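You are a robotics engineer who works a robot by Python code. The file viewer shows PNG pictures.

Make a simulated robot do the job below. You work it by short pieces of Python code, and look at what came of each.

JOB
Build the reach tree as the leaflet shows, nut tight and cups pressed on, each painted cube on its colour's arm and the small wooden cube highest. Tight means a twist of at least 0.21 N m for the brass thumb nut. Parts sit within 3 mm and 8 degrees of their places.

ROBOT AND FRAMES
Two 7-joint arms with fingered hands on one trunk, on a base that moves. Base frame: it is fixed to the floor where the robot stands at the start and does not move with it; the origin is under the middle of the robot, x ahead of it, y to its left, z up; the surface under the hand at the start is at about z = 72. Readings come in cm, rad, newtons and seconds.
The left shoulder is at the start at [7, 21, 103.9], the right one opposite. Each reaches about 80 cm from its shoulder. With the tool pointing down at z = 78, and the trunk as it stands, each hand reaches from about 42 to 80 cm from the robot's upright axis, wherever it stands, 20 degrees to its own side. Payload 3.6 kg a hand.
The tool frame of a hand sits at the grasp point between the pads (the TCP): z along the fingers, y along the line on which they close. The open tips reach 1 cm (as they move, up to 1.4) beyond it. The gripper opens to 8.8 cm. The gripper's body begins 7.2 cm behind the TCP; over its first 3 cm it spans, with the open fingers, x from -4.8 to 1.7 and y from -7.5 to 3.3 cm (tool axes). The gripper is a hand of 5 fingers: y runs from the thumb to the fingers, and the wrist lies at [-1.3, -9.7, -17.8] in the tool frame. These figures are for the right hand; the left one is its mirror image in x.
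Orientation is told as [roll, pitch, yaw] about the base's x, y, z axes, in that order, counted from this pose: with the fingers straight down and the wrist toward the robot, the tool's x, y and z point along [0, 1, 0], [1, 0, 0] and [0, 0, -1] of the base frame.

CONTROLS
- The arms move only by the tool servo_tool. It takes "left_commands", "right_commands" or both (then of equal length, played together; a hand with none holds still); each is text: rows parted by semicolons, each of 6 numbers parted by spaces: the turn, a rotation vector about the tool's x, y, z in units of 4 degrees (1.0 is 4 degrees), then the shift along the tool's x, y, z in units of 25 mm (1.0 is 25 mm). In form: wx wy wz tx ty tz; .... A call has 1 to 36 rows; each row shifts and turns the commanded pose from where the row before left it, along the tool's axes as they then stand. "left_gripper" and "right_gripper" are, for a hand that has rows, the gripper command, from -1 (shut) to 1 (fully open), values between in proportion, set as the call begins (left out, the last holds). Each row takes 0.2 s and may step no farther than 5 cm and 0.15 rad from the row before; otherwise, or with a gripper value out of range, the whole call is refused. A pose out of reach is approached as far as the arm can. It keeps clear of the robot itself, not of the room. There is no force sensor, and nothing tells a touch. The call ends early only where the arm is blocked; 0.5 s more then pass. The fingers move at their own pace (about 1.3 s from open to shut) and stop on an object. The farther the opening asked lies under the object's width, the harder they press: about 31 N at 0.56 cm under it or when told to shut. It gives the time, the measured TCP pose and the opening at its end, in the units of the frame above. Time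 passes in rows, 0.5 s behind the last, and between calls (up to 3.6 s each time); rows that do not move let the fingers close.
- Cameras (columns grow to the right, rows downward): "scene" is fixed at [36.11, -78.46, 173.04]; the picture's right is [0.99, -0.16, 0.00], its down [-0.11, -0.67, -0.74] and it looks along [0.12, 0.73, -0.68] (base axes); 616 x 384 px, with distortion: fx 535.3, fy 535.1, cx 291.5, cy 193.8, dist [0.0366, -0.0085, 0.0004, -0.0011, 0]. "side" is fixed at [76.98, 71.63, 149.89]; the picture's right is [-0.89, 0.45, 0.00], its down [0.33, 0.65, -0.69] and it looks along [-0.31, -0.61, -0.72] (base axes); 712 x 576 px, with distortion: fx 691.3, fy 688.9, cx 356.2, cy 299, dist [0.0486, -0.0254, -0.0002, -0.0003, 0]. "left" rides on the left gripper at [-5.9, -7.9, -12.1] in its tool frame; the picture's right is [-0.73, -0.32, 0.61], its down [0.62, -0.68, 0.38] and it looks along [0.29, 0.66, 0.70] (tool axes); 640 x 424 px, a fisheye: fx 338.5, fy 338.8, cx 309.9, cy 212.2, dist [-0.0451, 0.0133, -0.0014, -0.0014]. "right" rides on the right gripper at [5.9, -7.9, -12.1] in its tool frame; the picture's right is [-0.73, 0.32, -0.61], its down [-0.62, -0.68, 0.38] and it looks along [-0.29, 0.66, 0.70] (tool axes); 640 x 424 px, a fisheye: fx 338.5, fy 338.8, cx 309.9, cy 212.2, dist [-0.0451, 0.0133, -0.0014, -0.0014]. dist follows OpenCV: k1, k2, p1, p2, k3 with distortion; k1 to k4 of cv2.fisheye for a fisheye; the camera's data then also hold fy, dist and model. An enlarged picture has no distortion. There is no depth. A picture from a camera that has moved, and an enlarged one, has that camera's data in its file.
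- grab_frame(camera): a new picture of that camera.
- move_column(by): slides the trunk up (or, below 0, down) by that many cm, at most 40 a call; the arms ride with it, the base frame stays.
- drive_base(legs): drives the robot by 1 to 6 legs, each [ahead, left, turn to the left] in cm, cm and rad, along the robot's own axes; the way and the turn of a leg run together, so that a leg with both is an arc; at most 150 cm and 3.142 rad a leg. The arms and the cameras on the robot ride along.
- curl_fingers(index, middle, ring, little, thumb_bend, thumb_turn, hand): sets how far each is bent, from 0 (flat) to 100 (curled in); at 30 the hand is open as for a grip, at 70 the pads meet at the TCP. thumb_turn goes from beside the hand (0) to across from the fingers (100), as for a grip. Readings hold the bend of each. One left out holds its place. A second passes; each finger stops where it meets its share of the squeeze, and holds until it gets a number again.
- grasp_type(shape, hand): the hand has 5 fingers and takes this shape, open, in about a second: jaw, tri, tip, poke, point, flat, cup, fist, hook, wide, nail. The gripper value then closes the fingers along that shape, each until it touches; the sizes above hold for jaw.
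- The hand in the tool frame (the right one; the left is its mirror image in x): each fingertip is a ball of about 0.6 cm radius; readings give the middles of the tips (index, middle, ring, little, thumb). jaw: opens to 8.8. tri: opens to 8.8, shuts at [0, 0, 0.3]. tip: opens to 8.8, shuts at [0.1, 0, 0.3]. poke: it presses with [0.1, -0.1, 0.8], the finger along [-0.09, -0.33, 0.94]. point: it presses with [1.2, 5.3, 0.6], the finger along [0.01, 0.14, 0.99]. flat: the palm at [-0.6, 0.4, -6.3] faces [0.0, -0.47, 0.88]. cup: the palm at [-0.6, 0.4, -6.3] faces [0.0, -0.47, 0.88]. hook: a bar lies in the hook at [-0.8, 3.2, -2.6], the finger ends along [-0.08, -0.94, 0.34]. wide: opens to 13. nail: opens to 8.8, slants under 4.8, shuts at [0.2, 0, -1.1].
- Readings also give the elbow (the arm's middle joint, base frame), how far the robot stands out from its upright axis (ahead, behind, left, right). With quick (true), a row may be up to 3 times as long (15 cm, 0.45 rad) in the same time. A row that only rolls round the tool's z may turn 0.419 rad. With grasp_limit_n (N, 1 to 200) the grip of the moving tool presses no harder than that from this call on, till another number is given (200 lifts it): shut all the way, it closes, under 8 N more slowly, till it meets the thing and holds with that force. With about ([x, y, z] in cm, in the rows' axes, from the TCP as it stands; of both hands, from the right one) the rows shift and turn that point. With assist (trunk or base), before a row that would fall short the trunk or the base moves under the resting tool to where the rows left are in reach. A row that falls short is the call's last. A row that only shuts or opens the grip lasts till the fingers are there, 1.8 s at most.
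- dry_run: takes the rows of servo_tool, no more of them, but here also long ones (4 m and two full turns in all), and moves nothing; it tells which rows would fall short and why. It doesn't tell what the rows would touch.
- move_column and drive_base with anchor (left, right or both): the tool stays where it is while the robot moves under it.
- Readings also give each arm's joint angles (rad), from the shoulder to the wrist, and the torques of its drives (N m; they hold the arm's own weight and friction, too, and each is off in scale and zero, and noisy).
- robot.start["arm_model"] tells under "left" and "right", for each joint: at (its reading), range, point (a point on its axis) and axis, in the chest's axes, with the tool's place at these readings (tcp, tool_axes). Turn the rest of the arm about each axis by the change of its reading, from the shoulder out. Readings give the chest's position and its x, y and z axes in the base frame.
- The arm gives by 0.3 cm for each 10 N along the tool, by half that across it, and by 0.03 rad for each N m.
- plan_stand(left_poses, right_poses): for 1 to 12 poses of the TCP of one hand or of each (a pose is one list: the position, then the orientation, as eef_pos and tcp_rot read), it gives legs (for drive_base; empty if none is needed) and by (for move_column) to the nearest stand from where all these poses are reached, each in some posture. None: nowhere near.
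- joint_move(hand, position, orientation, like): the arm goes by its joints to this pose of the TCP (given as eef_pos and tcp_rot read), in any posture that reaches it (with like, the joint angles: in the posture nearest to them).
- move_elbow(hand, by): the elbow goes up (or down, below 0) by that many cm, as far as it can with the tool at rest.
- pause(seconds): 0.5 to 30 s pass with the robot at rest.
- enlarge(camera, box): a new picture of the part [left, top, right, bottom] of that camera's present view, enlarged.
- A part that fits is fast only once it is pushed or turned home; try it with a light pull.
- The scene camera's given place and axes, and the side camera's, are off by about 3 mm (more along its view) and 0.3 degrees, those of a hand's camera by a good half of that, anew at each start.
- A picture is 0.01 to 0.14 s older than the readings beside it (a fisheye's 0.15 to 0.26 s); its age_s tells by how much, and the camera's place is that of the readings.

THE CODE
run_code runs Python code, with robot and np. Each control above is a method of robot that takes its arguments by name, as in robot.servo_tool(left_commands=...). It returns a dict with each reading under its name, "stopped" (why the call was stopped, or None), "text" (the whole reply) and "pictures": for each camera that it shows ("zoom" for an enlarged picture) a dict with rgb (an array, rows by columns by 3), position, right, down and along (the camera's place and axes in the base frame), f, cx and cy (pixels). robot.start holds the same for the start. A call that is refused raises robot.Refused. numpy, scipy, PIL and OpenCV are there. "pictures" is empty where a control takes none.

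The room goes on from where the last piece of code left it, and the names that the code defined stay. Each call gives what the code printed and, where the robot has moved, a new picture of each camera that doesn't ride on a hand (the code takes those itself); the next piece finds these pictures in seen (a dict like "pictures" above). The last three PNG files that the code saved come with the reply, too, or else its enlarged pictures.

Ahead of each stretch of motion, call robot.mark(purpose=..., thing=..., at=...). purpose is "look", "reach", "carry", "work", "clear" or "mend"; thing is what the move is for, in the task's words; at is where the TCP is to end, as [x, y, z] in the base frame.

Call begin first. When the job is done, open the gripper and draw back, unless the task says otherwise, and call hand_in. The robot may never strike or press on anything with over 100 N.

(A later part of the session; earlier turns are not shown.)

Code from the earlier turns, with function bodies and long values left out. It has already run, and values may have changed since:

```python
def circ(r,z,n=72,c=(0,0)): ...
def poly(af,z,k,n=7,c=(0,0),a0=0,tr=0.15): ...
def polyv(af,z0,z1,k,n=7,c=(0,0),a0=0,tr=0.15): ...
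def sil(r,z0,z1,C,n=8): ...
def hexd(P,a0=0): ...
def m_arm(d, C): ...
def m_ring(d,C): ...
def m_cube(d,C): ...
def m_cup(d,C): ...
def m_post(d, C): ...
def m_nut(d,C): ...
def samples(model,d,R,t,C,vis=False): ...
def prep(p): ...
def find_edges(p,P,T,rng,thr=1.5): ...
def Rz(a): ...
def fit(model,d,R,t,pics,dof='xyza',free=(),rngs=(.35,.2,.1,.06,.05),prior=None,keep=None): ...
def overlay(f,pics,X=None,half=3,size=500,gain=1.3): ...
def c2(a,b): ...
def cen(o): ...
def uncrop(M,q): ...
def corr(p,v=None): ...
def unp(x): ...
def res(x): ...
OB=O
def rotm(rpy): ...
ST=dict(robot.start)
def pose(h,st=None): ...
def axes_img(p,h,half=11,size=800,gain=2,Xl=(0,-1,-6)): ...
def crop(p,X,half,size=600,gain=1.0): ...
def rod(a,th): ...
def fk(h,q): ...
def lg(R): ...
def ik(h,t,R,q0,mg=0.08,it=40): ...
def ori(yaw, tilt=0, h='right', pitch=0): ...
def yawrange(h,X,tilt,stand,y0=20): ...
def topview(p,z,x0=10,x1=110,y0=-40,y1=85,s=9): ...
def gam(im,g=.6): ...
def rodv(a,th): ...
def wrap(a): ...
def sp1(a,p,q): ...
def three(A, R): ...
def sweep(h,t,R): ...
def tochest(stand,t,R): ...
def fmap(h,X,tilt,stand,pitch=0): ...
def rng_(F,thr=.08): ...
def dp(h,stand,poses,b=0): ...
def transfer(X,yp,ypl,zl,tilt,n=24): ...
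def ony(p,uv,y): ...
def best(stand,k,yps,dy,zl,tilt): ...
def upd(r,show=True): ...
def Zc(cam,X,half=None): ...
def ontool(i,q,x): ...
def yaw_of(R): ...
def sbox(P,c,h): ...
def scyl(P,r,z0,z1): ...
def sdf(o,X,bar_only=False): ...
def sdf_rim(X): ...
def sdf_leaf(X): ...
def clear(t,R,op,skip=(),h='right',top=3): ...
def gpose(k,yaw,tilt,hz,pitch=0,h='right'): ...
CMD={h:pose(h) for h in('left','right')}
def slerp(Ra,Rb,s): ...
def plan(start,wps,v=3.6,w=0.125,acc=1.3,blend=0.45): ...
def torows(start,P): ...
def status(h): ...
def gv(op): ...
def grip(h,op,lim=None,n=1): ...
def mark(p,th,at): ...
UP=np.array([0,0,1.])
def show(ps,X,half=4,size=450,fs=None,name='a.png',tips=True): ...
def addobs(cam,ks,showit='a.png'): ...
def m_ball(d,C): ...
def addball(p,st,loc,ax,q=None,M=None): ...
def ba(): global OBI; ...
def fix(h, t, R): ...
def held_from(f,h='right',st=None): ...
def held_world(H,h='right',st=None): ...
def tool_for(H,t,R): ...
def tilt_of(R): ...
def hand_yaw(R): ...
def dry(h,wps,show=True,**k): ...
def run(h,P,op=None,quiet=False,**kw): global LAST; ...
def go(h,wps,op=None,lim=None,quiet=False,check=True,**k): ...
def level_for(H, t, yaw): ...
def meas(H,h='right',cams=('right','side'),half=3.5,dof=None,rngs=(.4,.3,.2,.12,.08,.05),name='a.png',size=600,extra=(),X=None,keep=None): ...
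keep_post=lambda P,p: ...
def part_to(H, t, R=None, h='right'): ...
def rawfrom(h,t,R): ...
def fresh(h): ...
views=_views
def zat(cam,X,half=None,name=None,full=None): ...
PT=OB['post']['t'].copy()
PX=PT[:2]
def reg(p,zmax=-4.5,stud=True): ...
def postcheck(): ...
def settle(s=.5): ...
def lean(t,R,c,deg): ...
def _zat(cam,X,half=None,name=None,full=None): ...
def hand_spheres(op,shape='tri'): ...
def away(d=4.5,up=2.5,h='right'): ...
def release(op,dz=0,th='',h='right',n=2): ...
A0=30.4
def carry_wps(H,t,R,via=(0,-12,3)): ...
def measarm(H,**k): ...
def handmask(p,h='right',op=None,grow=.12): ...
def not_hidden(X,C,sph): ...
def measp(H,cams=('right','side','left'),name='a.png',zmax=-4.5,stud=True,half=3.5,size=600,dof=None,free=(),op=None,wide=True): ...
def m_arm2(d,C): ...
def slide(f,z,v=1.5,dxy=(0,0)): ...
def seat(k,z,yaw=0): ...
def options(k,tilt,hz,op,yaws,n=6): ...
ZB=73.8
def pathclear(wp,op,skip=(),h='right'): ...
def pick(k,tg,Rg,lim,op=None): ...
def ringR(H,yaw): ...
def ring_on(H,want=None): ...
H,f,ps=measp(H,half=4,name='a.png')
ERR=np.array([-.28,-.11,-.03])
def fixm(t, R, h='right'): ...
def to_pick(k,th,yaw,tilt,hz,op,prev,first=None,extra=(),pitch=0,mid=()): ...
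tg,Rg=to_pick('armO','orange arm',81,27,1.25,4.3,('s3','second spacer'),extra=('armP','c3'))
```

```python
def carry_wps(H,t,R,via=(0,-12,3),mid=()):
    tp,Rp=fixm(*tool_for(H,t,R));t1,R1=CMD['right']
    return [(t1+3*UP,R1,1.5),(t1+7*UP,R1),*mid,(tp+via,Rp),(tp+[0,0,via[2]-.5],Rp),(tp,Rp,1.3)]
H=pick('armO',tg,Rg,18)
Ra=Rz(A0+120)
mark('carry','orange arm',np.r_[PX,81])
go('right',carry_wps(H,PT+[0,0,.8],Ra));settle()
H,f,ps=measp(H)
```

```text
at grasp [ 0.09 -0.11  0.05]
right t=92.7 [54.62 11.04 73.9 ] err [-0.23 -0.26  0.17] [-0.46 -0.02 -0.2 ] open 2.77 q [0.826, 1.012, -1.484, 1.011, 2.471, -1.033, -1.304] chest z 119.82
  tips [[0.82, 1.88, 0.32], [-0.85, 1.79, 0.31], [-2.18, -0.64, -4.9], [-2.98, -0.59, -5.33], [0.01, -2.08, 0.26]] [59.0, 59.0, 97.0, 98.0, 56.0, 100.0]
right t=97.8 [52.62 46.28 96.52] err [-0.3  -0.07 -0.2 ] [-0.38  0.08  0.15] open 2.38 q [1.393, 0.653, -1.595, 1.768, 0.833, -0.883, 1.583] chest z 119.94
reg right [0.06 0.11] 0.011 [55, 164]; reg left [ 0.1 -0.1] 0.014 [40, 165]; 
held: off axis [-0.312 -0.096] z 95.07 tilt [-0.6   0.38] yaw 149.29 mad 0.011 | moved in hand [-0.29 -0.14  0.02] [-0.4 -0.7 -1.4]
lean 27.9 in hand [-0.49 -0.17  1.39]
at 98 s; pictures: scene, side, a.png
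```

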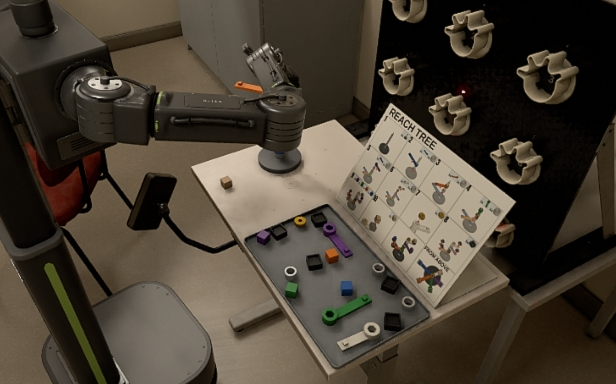

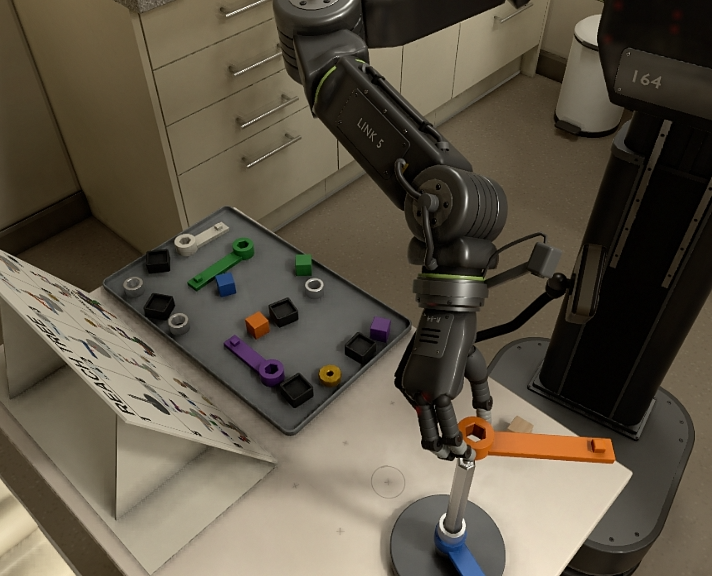

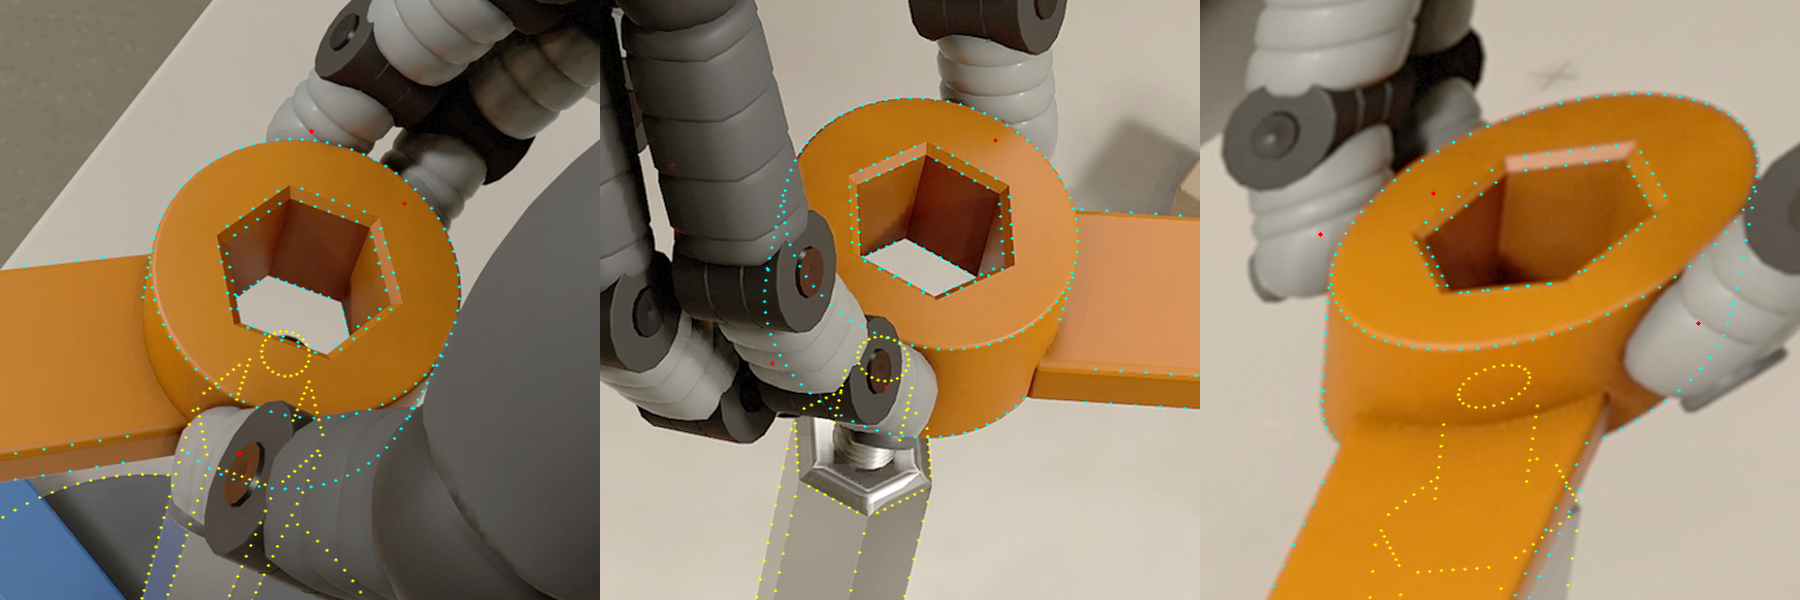

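```python
go('right',[(*part_to(H,np.r_[PX,94.6],Ra),.6),(*part_to(H,np.r_[PX,92.95],Ra),.7)],lim=11);settle()
H,f,ps=measp(H)
```

```text
right t=99.6 [53.09 46.45 94.41] err [-0.15  0.01 -0.19] [-0.47 -0.32  0.12] open 2.54 q [1.353, 0.642, -1.602, 1.719, 0.819, -0.826, 1.552] chest z 119.94
reg right [0.1  0.11] 0.013 [62, 165]; reg left [ 0.05 -0.09] 0.013 [78, 163]; 
held: off axis [0.109 0.036] z 92.98 tilt [-0.34  1.84] yaw 149.67 mad 0.011 | moved in hand [-0.04 -0.04  0.03] [-1.9 -0.  -0.7]
lean 29.6 in hand [-0.49 -0.23  1.36]
at 100 s; pictures: scene, side, a.png
```

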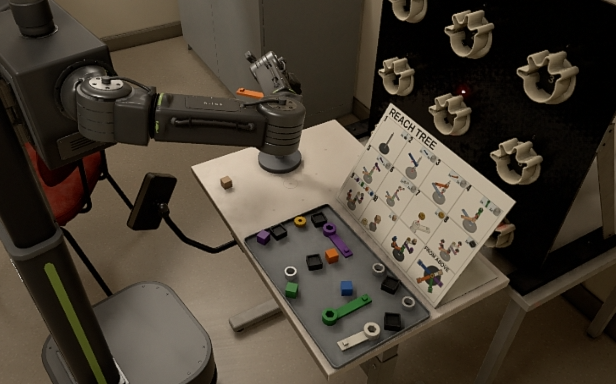

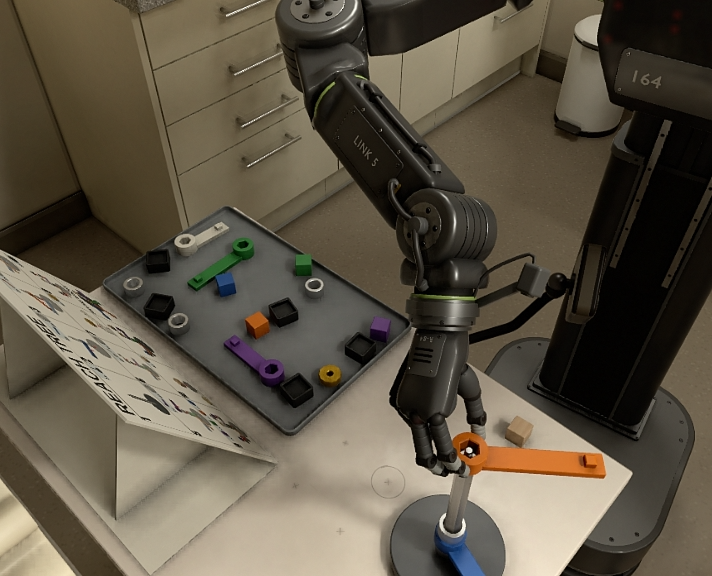

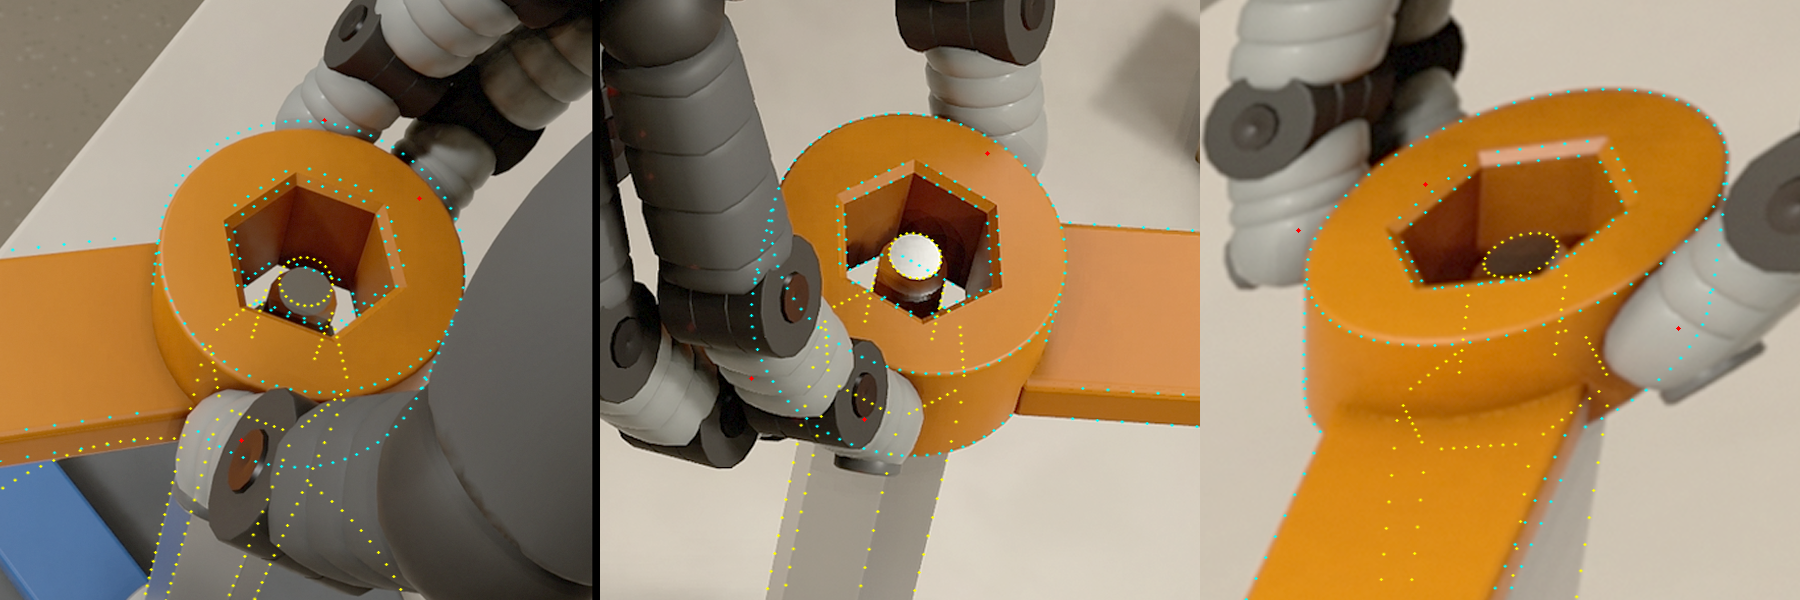

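```python
def arm_on(H,Ra,th,depth=3.2):
    t1,R1=part_to(H,np.r_[PX,92.6],Ra);mark('work',th+' onto the post',np.r_[PX,85])
    go('right',[(t1,R1,.25),(t1-1.1*UP,R1,.35),(t1-depth*UP,R1,.7)]);settle()
arm_on(H,Ra,'orange arm')
H,f,ps=measp(H);g=postcheck()
```

```text
right t=102.5 [52.91 46.24 90.66] err [-0.24 -0.12 -0.35] [-0.37 -0.04 -0.16] open 2.63 q [1.257, 0.641, -1.595, 1.681, 0.726, -0.737, 1.576] chest z 119.94
reg right [ 0.06 -0.07] 0.013 [88, 156]; reg left [ 0.1 -0.1] 0.015 [144, 186]; 
held: off axis [-0.006  0.009] z 89.42 tilt [-0.48 -0.46] yaw 152.07 mad 0.011 | moved in hand [0.08 0.14 0.2 ] [ 0.5 -0.7  2. ]
lean 29.5 in hand [-0.32 -0.09  1.23]
post moved [-0.  0.  0.] tilt [-0.01 -0.01] yaw 30.34 0.005
at 103 s; pictures: scene, side, a.png
```

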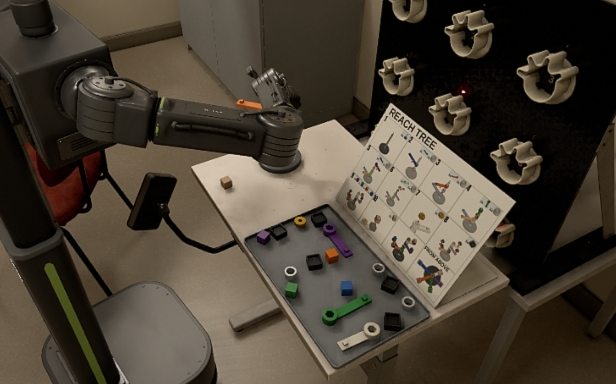

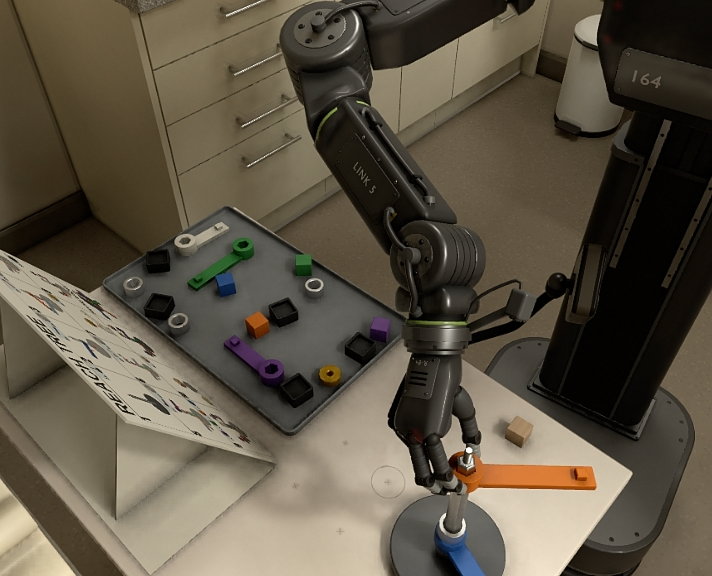

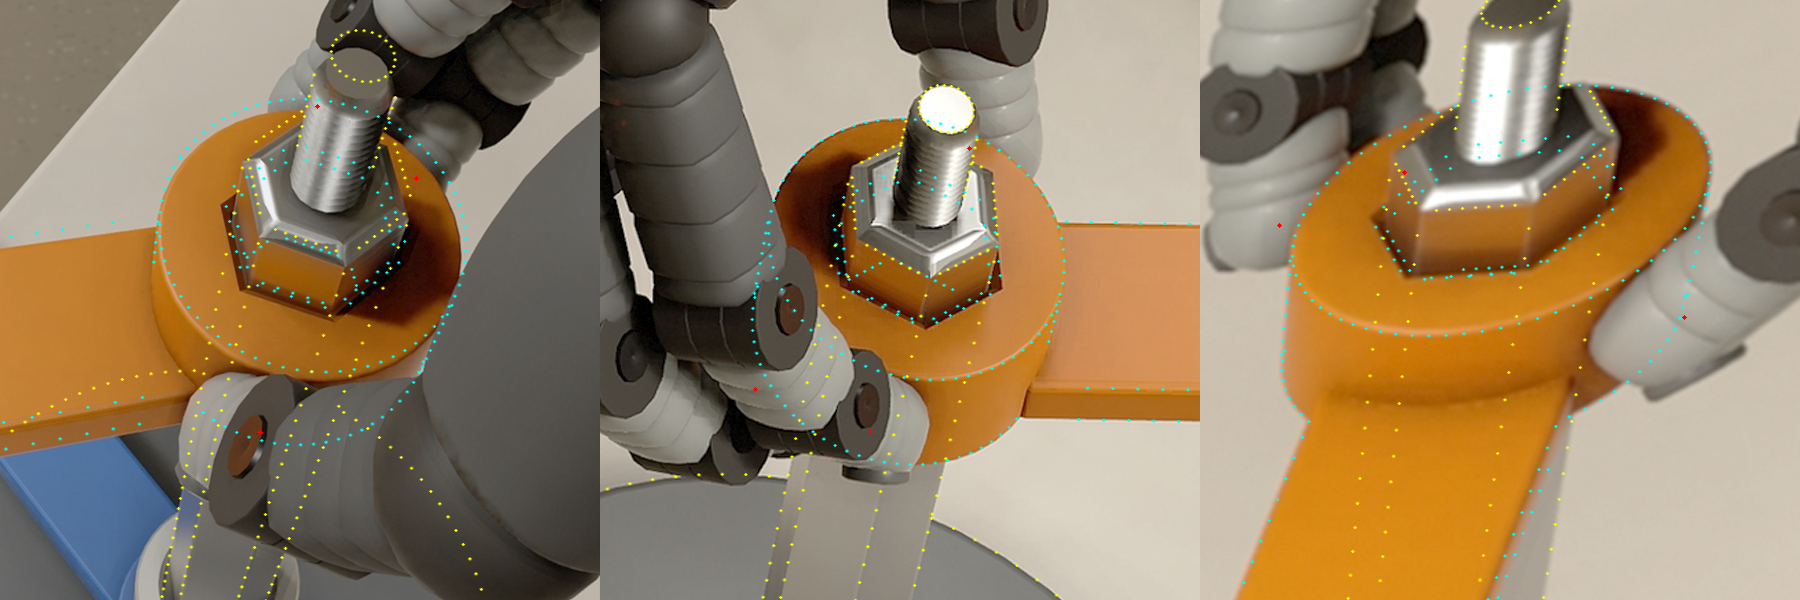

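```python
slide(f,ZB+5.6+.0,dxy=(0,0))
H,f,ps=measp(H,cams=('side','left','right'));g=postcheck()
seat('armO',ZB+5.6,A0+120)
for k,tl in(('s1',26),('s1',20),('s4',20),('s5',20)): print(k,tl,[(y,c[0]) for y,c in options(k,tl,1.2,3.8,range(-60,121,10))])
print('armG',[(y,c[0]) for y,c in options('armG',24,1.25,4.3,range(-120,-59,10))])
```

```text
right t=105.2 [52.86 46.17 80.8 ] err [-0.29 -0.19 -0.19] [-0.32 -0.14 -0.16] open 2.62 q [1.066, 0.555, -1.609, 1.471, 0.538, -0.569, 1.618] chest z 119.86
reg left [ 0.05 -0.08] 0.015 [211, 234]; reg right [ 0.03 -0.1 ] 0.008 [44, 149]; 
held: off axis [-0.032 -0.018] z 79.42 tilt [ 0.1  -0.46] yaw 150.46 mad 0.012 | moved in hand [ 0.03  0.05 -0.14] [-0.1  0.7 -1.5]
lean 29.3 in hand [-0.37 -0.04  1.37]
post moved [-0. -0.  0.] tilt [-0.02 -0.01] yaw 30.22 0.005
s1 26 [(-60, ('cubeG', -0.3)), (-50, ('cubeG', -0.09)), (-40, ('cubeG', -0.09)), (-30, ('cubeG', -0.13)), (-20, ('cubeG', -0.13)), (-10, ('cubeG', -0.13)), (0, ('cubeG', -0.08)), (10, ('cubeG', -0.04)), (20, ('cubeG', 0.22)), (30, ('c3', 0.1)), (40, ('c3', 0.24)), (50, ('cubeG', 0.04)), (60, ('cubeG', -0.21)), (70, ('cubeG', -0.1)), (80, ('cubeG', 0.1)), (90, ('cubeG', 0.41)), (100, ('c3', 0.47)), (110, ('c3', 0.51)), (120, ('c3', 0.64))]
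s1 20 [(-60, ('cubeG', -0.11)), (-50, ('cubeG', 0.25)), (-40, ('cubeG', 0.27)), (-30, ('cubeG', 0.29)), (-20, ('cubeG', 0.39)), (-10, ('cubeG', 0.39)), (0, ('cubeG', 0.42)), (10, ('cubeG', 0.45)), (20, ('c3', 0.3)), (30, ('c3', 0.22)), (40, ('c3', 0.37)), (50, ('cubeG', 0.22)), (60, ('cubeG', -0.13)), (70, ('cubeG', -0.08)), (80, ('cubeG', 0.09)), (90, ('cubeG', 0.36)), (100, ('cubeG', 0.72)), (110, ('c3', 1.06)), (120, ('c3', 1.17))]
s4 20 [(-60, ('c4', -0.93)), (-50, ('c4', -1.0)), (-40, ('c4', -0.69)), (-30, ('c4', -0.08)), (-20, ('rim', -0.11)), (-10, ('rim', -0.2)), (0, ('rim', -0.39)), (10, ('rim', -0.58)), (20, ('rim', -0.59)), (30, ('rim', -0.59)), (40, ('rim', -0.59)), (50, ('rim', -0.59)), (60, ('rim', -0.59)), (70, ('rim', -0.41)), (80, ('rim', -0.28)), (90, ('c4', -0.24)), (100, ('c4', -0.5)), (110, ('c4', -0.58)), (120, ('c4', -0.54))]
s5 20 [(-60, ('c4', 0.42)), (-50, ('c4', 0.7)), (-40, ('rim', 0.41)), (-30, ('rim', 0.17)), (-20, ('rim', 0.0)), (-10, ('rim', -0.08)), (0, ('rim', -0.21)), (10, ('rim', -0.37)), (20, ('rim', -0.42)), (30, ('rim', -0.5)), (40, ('rim', -0.51)), (50, ('rim', -0.44)), (60, ('rim', -0.39)), (70, ('rim', -0.27)), (80, ('rim', -0.03)), (90, ('rim', 0.28)), (100, ('c4', 0.67)), (110, ('c4', 0.46)), (120, ('c4', 0.06))]
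armG [(-120, ('armGbar', 0.19)), (-110, ('armGbar', 0.48)), (-100, ('armGbar', 0.74)), (-90, ('armGbar', 0.95)), (-80, ('armGbar', 1.19)), (-70, ('armGbar', 1.28)), (-60, ('armGbar', 1.05))]
at 106 s; pictures: scene, side, a.png
```

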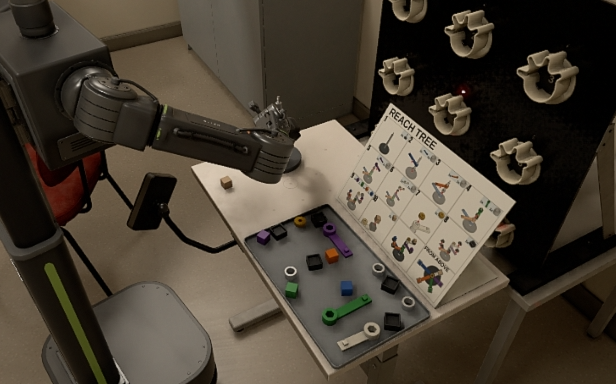

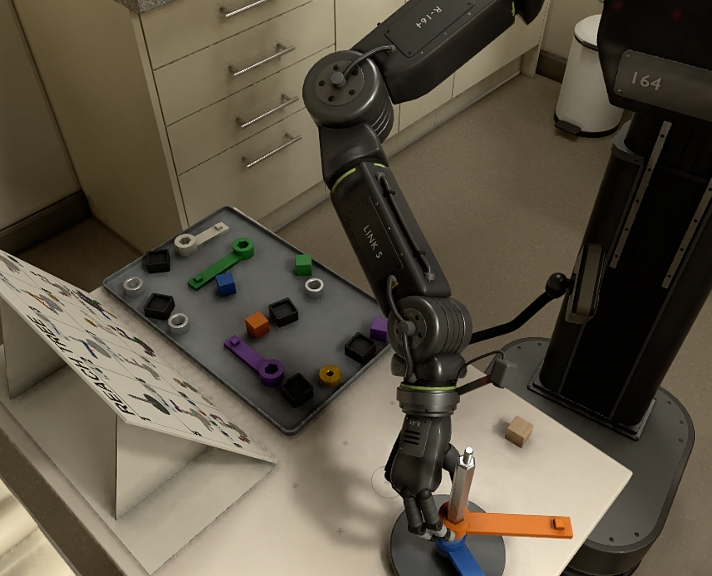

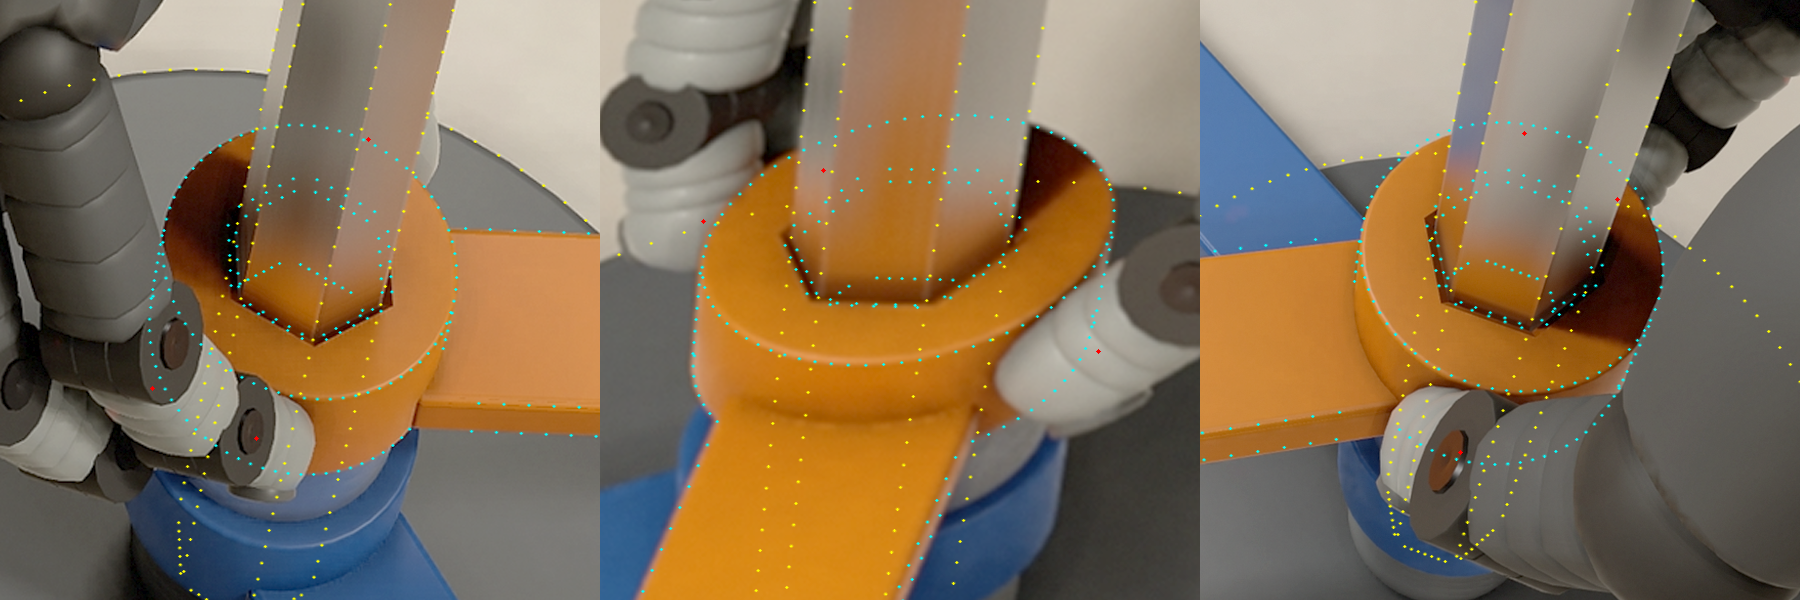

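```python
print([(y,c[0]) for y,c in options('s1',17,1.2,3.8,range(-30,21,5))])
tg,Rg=to_pick('s1','third spacer',0,17,1.2,4.3,('armO','orange arm'),extra=('cubeG','c3'))
```

```text
[(-30, ('cubeG', 0.49)), (-25, ('cubeG', 0.54)), (-20, ('cubeG', 0.64)), (-15, ('cubeG', 0.64)), (-10, ('cubeG', 0.64)), (-5, ('cubeG', 0.65)), (0, ('cubeG', 0.66)), (5, ('cubeG', 0.68)), (10, ('c3', 0.69)), (15, ('c3', 0.45)), (20, ('c3', 0.3))]
least room [('post', 1.05), ('s1', 1.72), ('post', 1.73)]
right t=112.3 [48.81  1.99 76.55] err [-0.34 -0.06  0.09] [-0.25  0.17  0.3 ] open 4.29 q [0.59, 1.567, -1.669, 2.035, -0.365, -0.59, 2.475] chest z 120.02
[-0.05  0.07  2.73]
right [-0.03  0.09  0.  ] 0.005
at 113 s; pictures: scene, side, a.png
```

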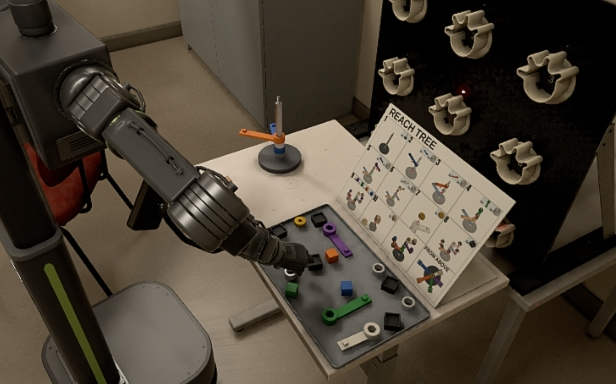

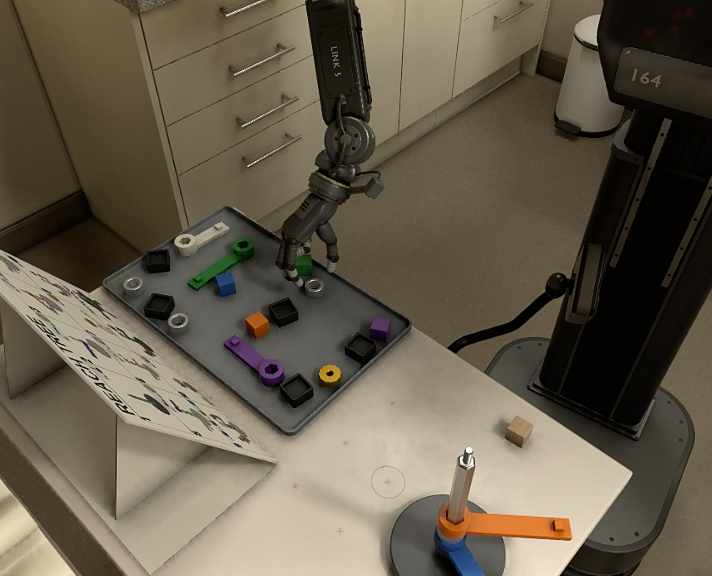

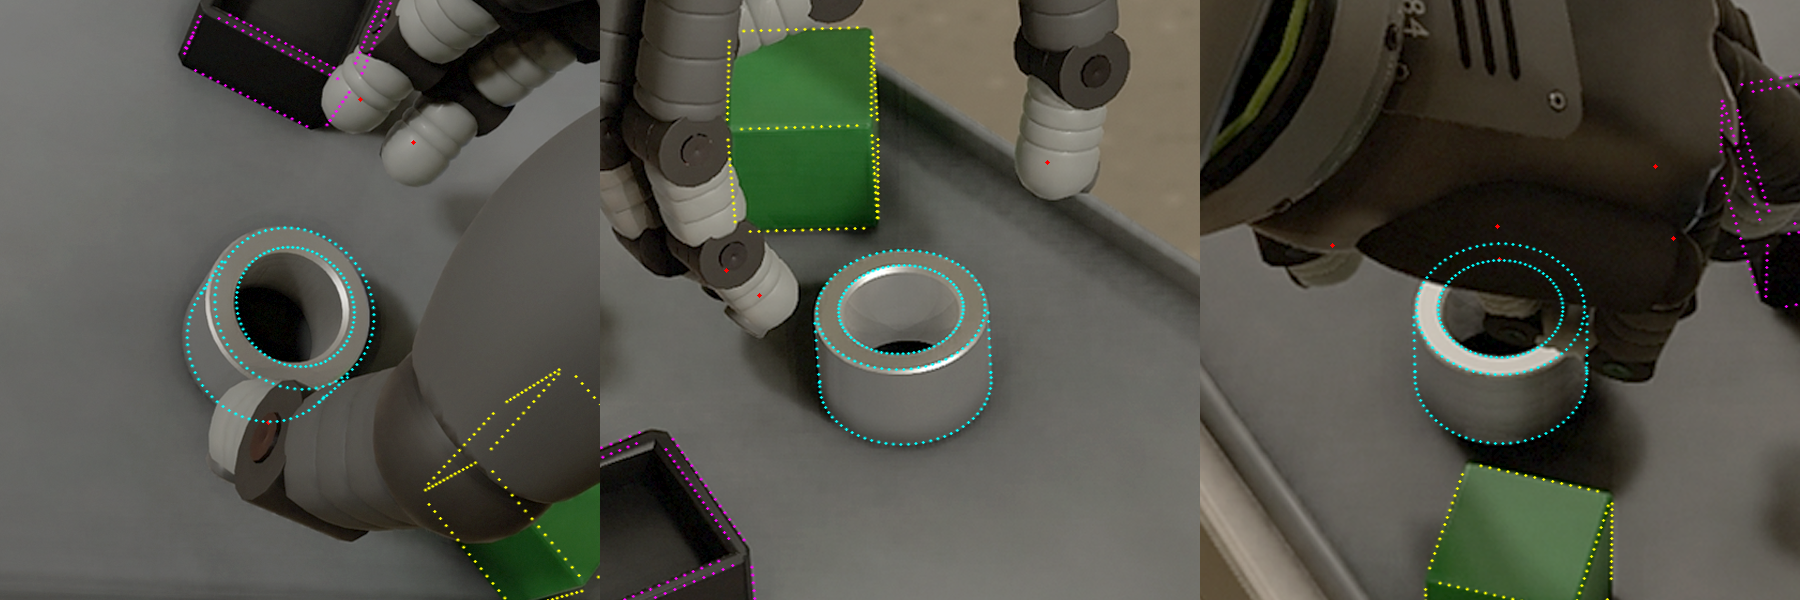

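```python
H=pick('s1',tg+[-.02,.07,0],Rg,9,op=3.8)
mark('carry','third spacer',np.r_[PX,83])
go('right',carry_wps(H,PT+[0,0,.8],ringR(H,20)));settle()
H,f,ps=measp(H)
```

```text
at grasp [ 0.    0.14 -0.18]
right t=115.2 [48.86  2.16 73.67] err [-0.31  0.11 -0.06] [-0.47  0.    0.36] open 2.34 q [0.555, 1.482, -1.679, 1.944, -0.445, -0.614, 2.56] chest z 120.02
  tips [[0.74, 1.69, 0.35], [-0.67, 1.73, 0.32], [-2.07, -0.63, -4.87], [-3.01, -0.68, -5.4], [-0.06, -1.94, 0.21]] [60.0, 60.0, 97.0, 98.0, 59.0, 100.0]
right t=120.4 [52.56 46.61 96.38] err [-0.34 -0.12 -0.11] [ 0.04 -0.06  0.07] open 2.22 q [1.328, 0.536, -1.487, 1.74, 0.73, -1.206, 1.593] chest z 120.19
reg right [ 0.01 -0.01] 0.012 [87, 156]; reg left [-0.14 -0.06] 0.012 [112, 216]; 
held: off axis [-0.109  0.168] z 94.96 tilt [ 2.19 -5.18] yaw 21.89 mad 0.007 | moved in hand [-0.05  0.19 -0.15] [ 4.7  2.3 -0.1]
lean 11.6 in hand [-0.37  0.02  1.35]
at 121 s; pictures: scene, side, a.png
```

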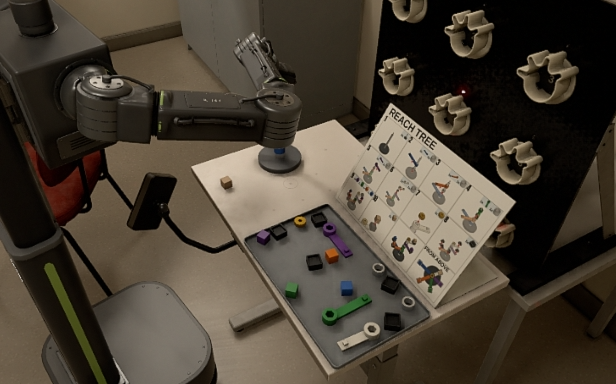

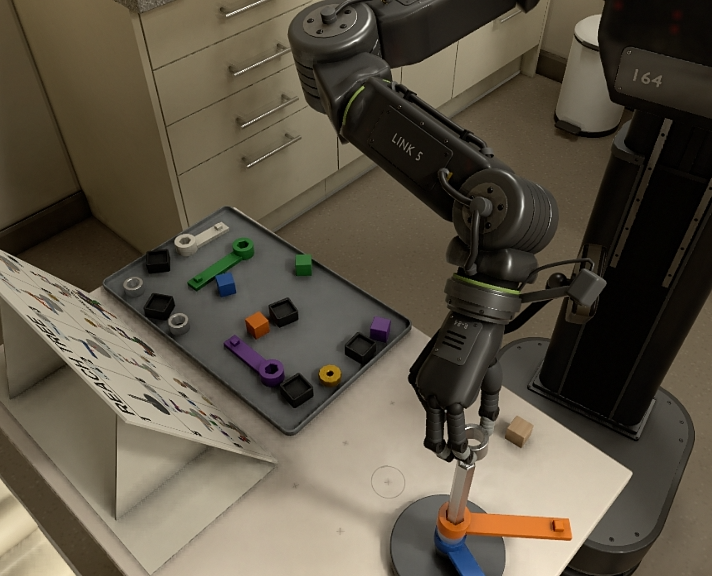

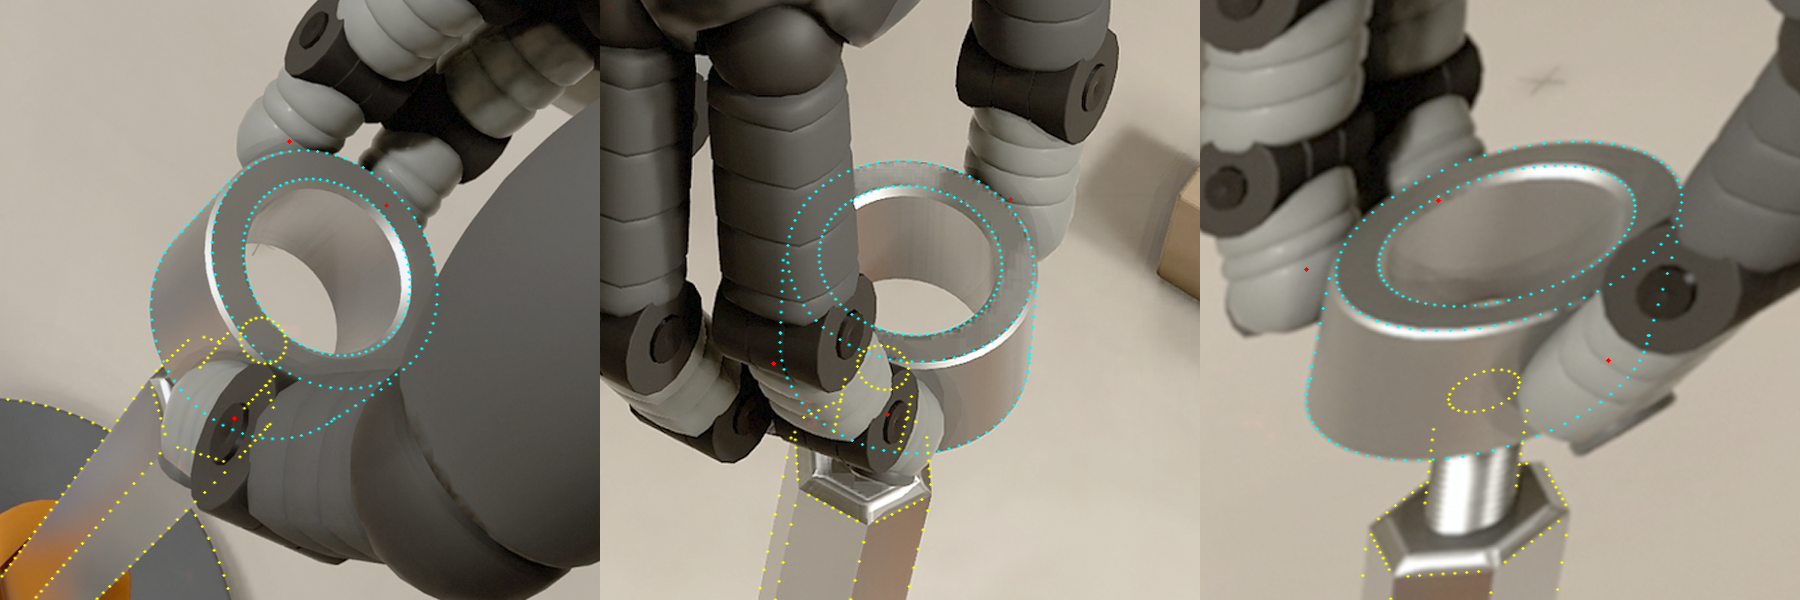

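```python
go('right',[(*part_to(H,np.r_[PX,94.6]),.8),(*part_to(H,np.r_[PX,92.95]),.7)],lim=6);settle()
H,f,ps=measp(H)
```

```text
right t=122.4 [52.63 46.55 94.38] err [-0.33 -0.14 -0.1 ] [-0.2   0.07  0.18] open 2.25 q [1.401, 0.482, -1.613, 1.691, 0.75, -1.223, 1.613] chest z 119.9
reg right [-0.08 -0.06] 0.013 [114, 187]; reg left [-0.16 -0.05] 0.013 [123, 193]; 
held: off axis [-0.049  0.029] z 93.16 tilt [-1.31  1.51] yaw 22.0 mad 0.01 | moved in hand [-0.06  0.03  0.17] [-1.3 -1.4 -0. ]
lean 13.3 in hand [-0.28 -0.02  1.19]
at 123 s; pictures: scene, side, a.png
```

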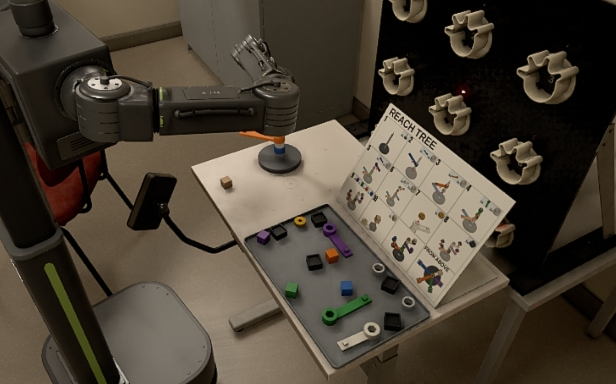

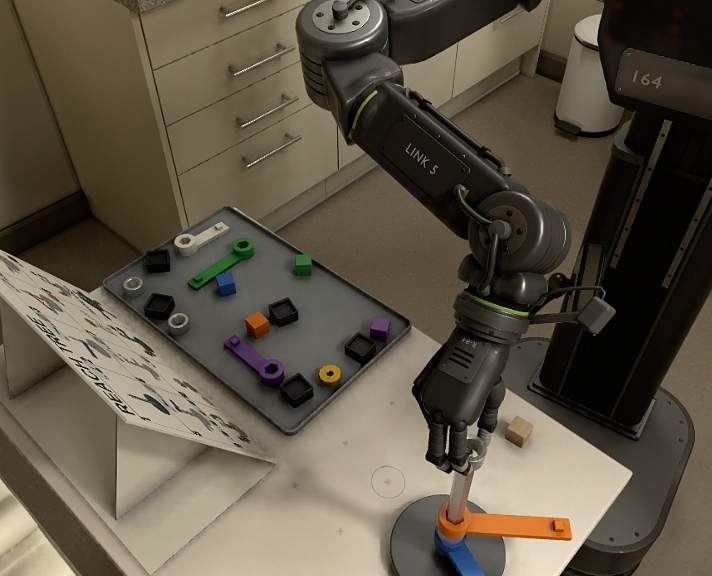

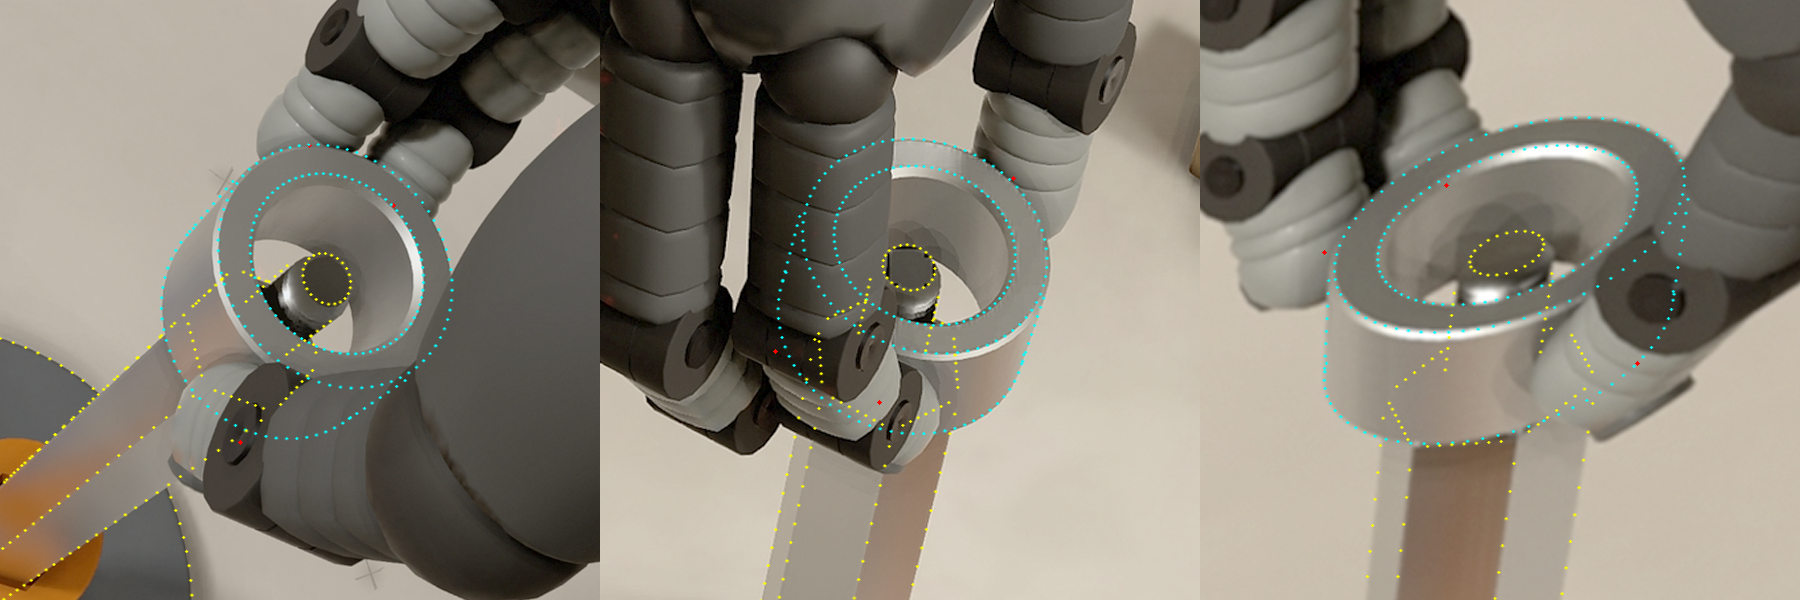

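```python
def ring_on(H,zend,want=None):
    t1,R1=part_to(H,np.r_[PX,92.6]);c=t1+R1@(H['t']+H['R'][:,2]*1.1)
    cl=H['t']+H['R'][:,2]*1.1;want=np.degrees(np.arctan2(3.2-cl[0],cl[2]+6.7)) if want is None else want
    add=max(0,want-np.degrees(np.arcsin(H['R'][0,2])));t2,R2=lean(t1,R1,c,add);print('lean by',round(add,1))
    wp=[(t1,R1,.3),(t1-1*UP,R1,.45),(t1-2.2*UP,R1,.6)]
    if zend<87.5: wp+=[(t2-4.8*UP,R2,.8)]
    go('right',wp+[(t2-(92.6-zend)*UP,R2,1.4)],lim=4,w=.16);settle()
mark('work','third spacer onto the post',np.r_[PX,82.7])
ring_on(H,ZB+7.6+.08)
H,f,ps=measp(H,half=4);g=postcheck()
seat('s1',ZB+7.6)
a=away()
for y in(-85,-95,-105):
  for tl in(24,):
    tg,Rg=gpose('armG',y,tl,1.25);tc,Rc=fixm(tg,Rg);Rp=ori(y+188.8,tl)
    wp=[(*a,1.5),(a[0]+[0,-8,0],a[1]),(tc+7*UP,Rc),(tc+2.5*UP,Rc,1.5),(tc,Rc)]
    print(y,'pick',dry('right',wp))
    print(y,'all',dry('right',wp+[(tc+7*UP,Rc),(np.array([54,12,90.]),ori(y+94,tl)),(np.r_[PX,99]-[0,12,0],Rp),(np.r_[PX,96],Rp),(np.r_[PX,84],Rp)]))
```

```text
lean by 12.0
right t=126.8 [52.73 46.56 82.78] err [-0.31 -0.05 -0.01] [-0.14 -0.12  0.13] open 2.19 q [1.098, 0.525, -1.599, 1.546, 0.463, -0.817, 1.765] chest z 119.93
reg right [-0.06  0.05] 0.007 [64, 187]; reg left [-0.19 -0.04] 0.014 [208, 218]; 
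held: off axis [-0.021  0.037] z 81.47 tilt [ 1.43 -1.77] yaw 21.92 mad 0.007 | moved in hand [ 0.05 -0.26 -0.11] [-9.5 -2.4  0.1]
lean 23.1 in hand [-0.57 -0.07  1.18]
post moved [-0. -0.  0.] tilt [-0.01 -0.02] yaw 30.24 0.005
-85 pick True
36 rows: right hand would fall short: row 36 (row 36: the arm is stretched; short by 0.3 cm and 0.0 rad; another posture of the arm reaches the last pose; with assist the robot looks for a place from which the rows are in reach)
-85 all False
-95 pick True
-95 all True
-105 pick True
36 rows: right hand would fall short: row 22, 23, 24, 25, 26, 27, 28, 29, 30, 31, 32, 33, 34, 35 (row 22: the arm would meet the robot's body; short by 0.6 cm and 0.035 rad; another posture of the arm reaches the last pose; with assist the robot looks for a place from which the rows are in reach)
-105 all False
at 127 s; pictures: scene, side, a.png
```

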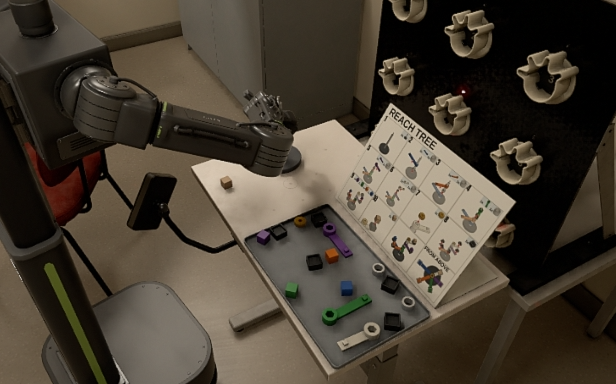

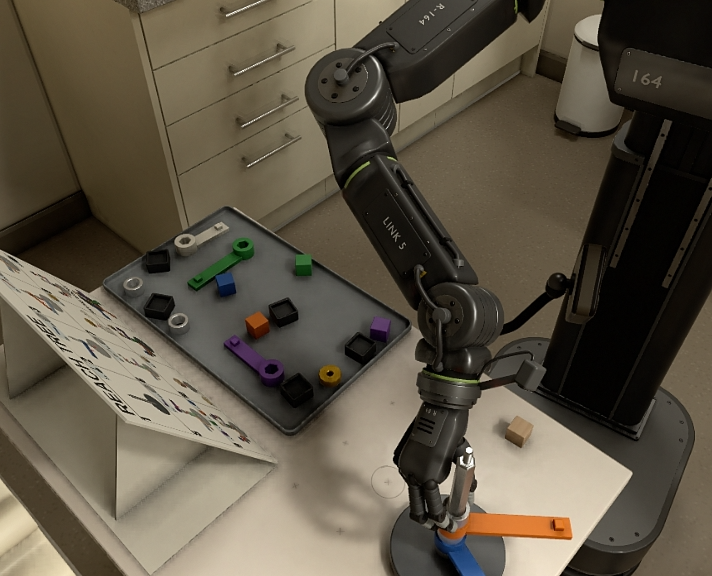

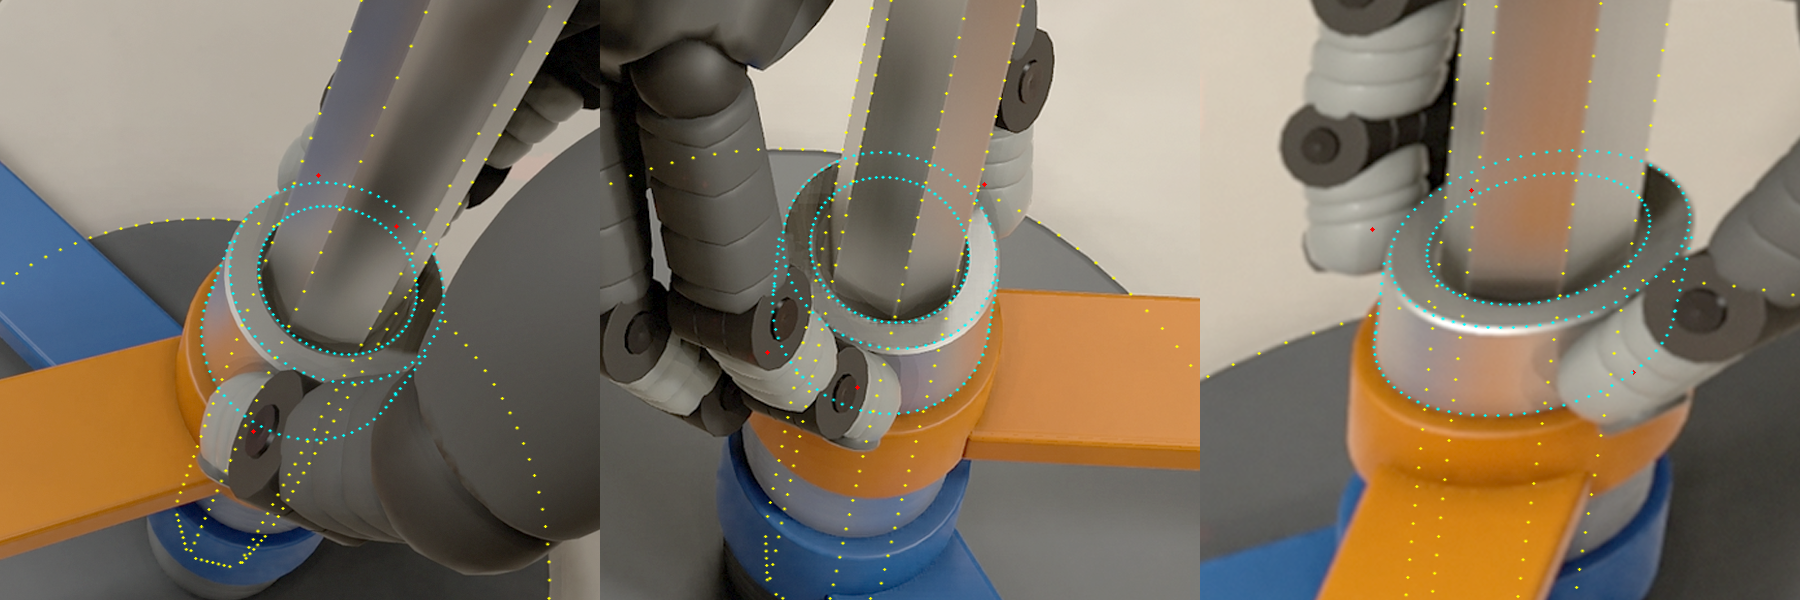

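```python
tg,Rg=to_pick('armG','green arm',-96,25,1.25,4.3,('s1','third spacer'),extra=('cubeB','armW'))
print(ST['right_elbow'])
H=held_from(OB['armG'],st=dict(ST,right_eef_pos=tg))
Ra=Rz(A0+180);tc,Rc=fix('right',tg,Rg);tp,Rp=fixm(*tool_for(H,PT+[0,0,.8],Ra));print(hand_yaw(Rp))
for midp,my in(([54,12,90.],0),([58,10,88.],0),([58,5,86.],-10),([54,20,90.],0)):
    wp=[(tc,Rc),(tc+7*UP,Rc),(np.array(midp),ori(my,25)),(tp+[0,-12,3],Rp),(tp+[0,0,2.5],Rp),(tp,Rp),(tp-12.2*UP,Rp)]
    print(midp,dry('right',wp))
```

```text
least room [('post', 0.93), ('armG', 1.17), ('post', 1.58)]
right t=136.1 [ 55.48 -11.36  76.72] err [-0.18  0.01  0.22] [-0.2  -0.18 -0.07] open 4.22 q [0.021, -0.031, 0.764, 1.782, -0.641, -1.304, 1.593] chest z 119.98
[0.1  0.13 2.85]
right [0.08 0.11 0.  ] 0.003
[19.64, 6.44, 89.29]
92.65751333746351
[54, 12, 90.0] True
[58, 10, 88.0] True
[58, 5, 86.0] True
[54, 20, 90.0] True
at 137 s; pictures: scene, side, a.png
```

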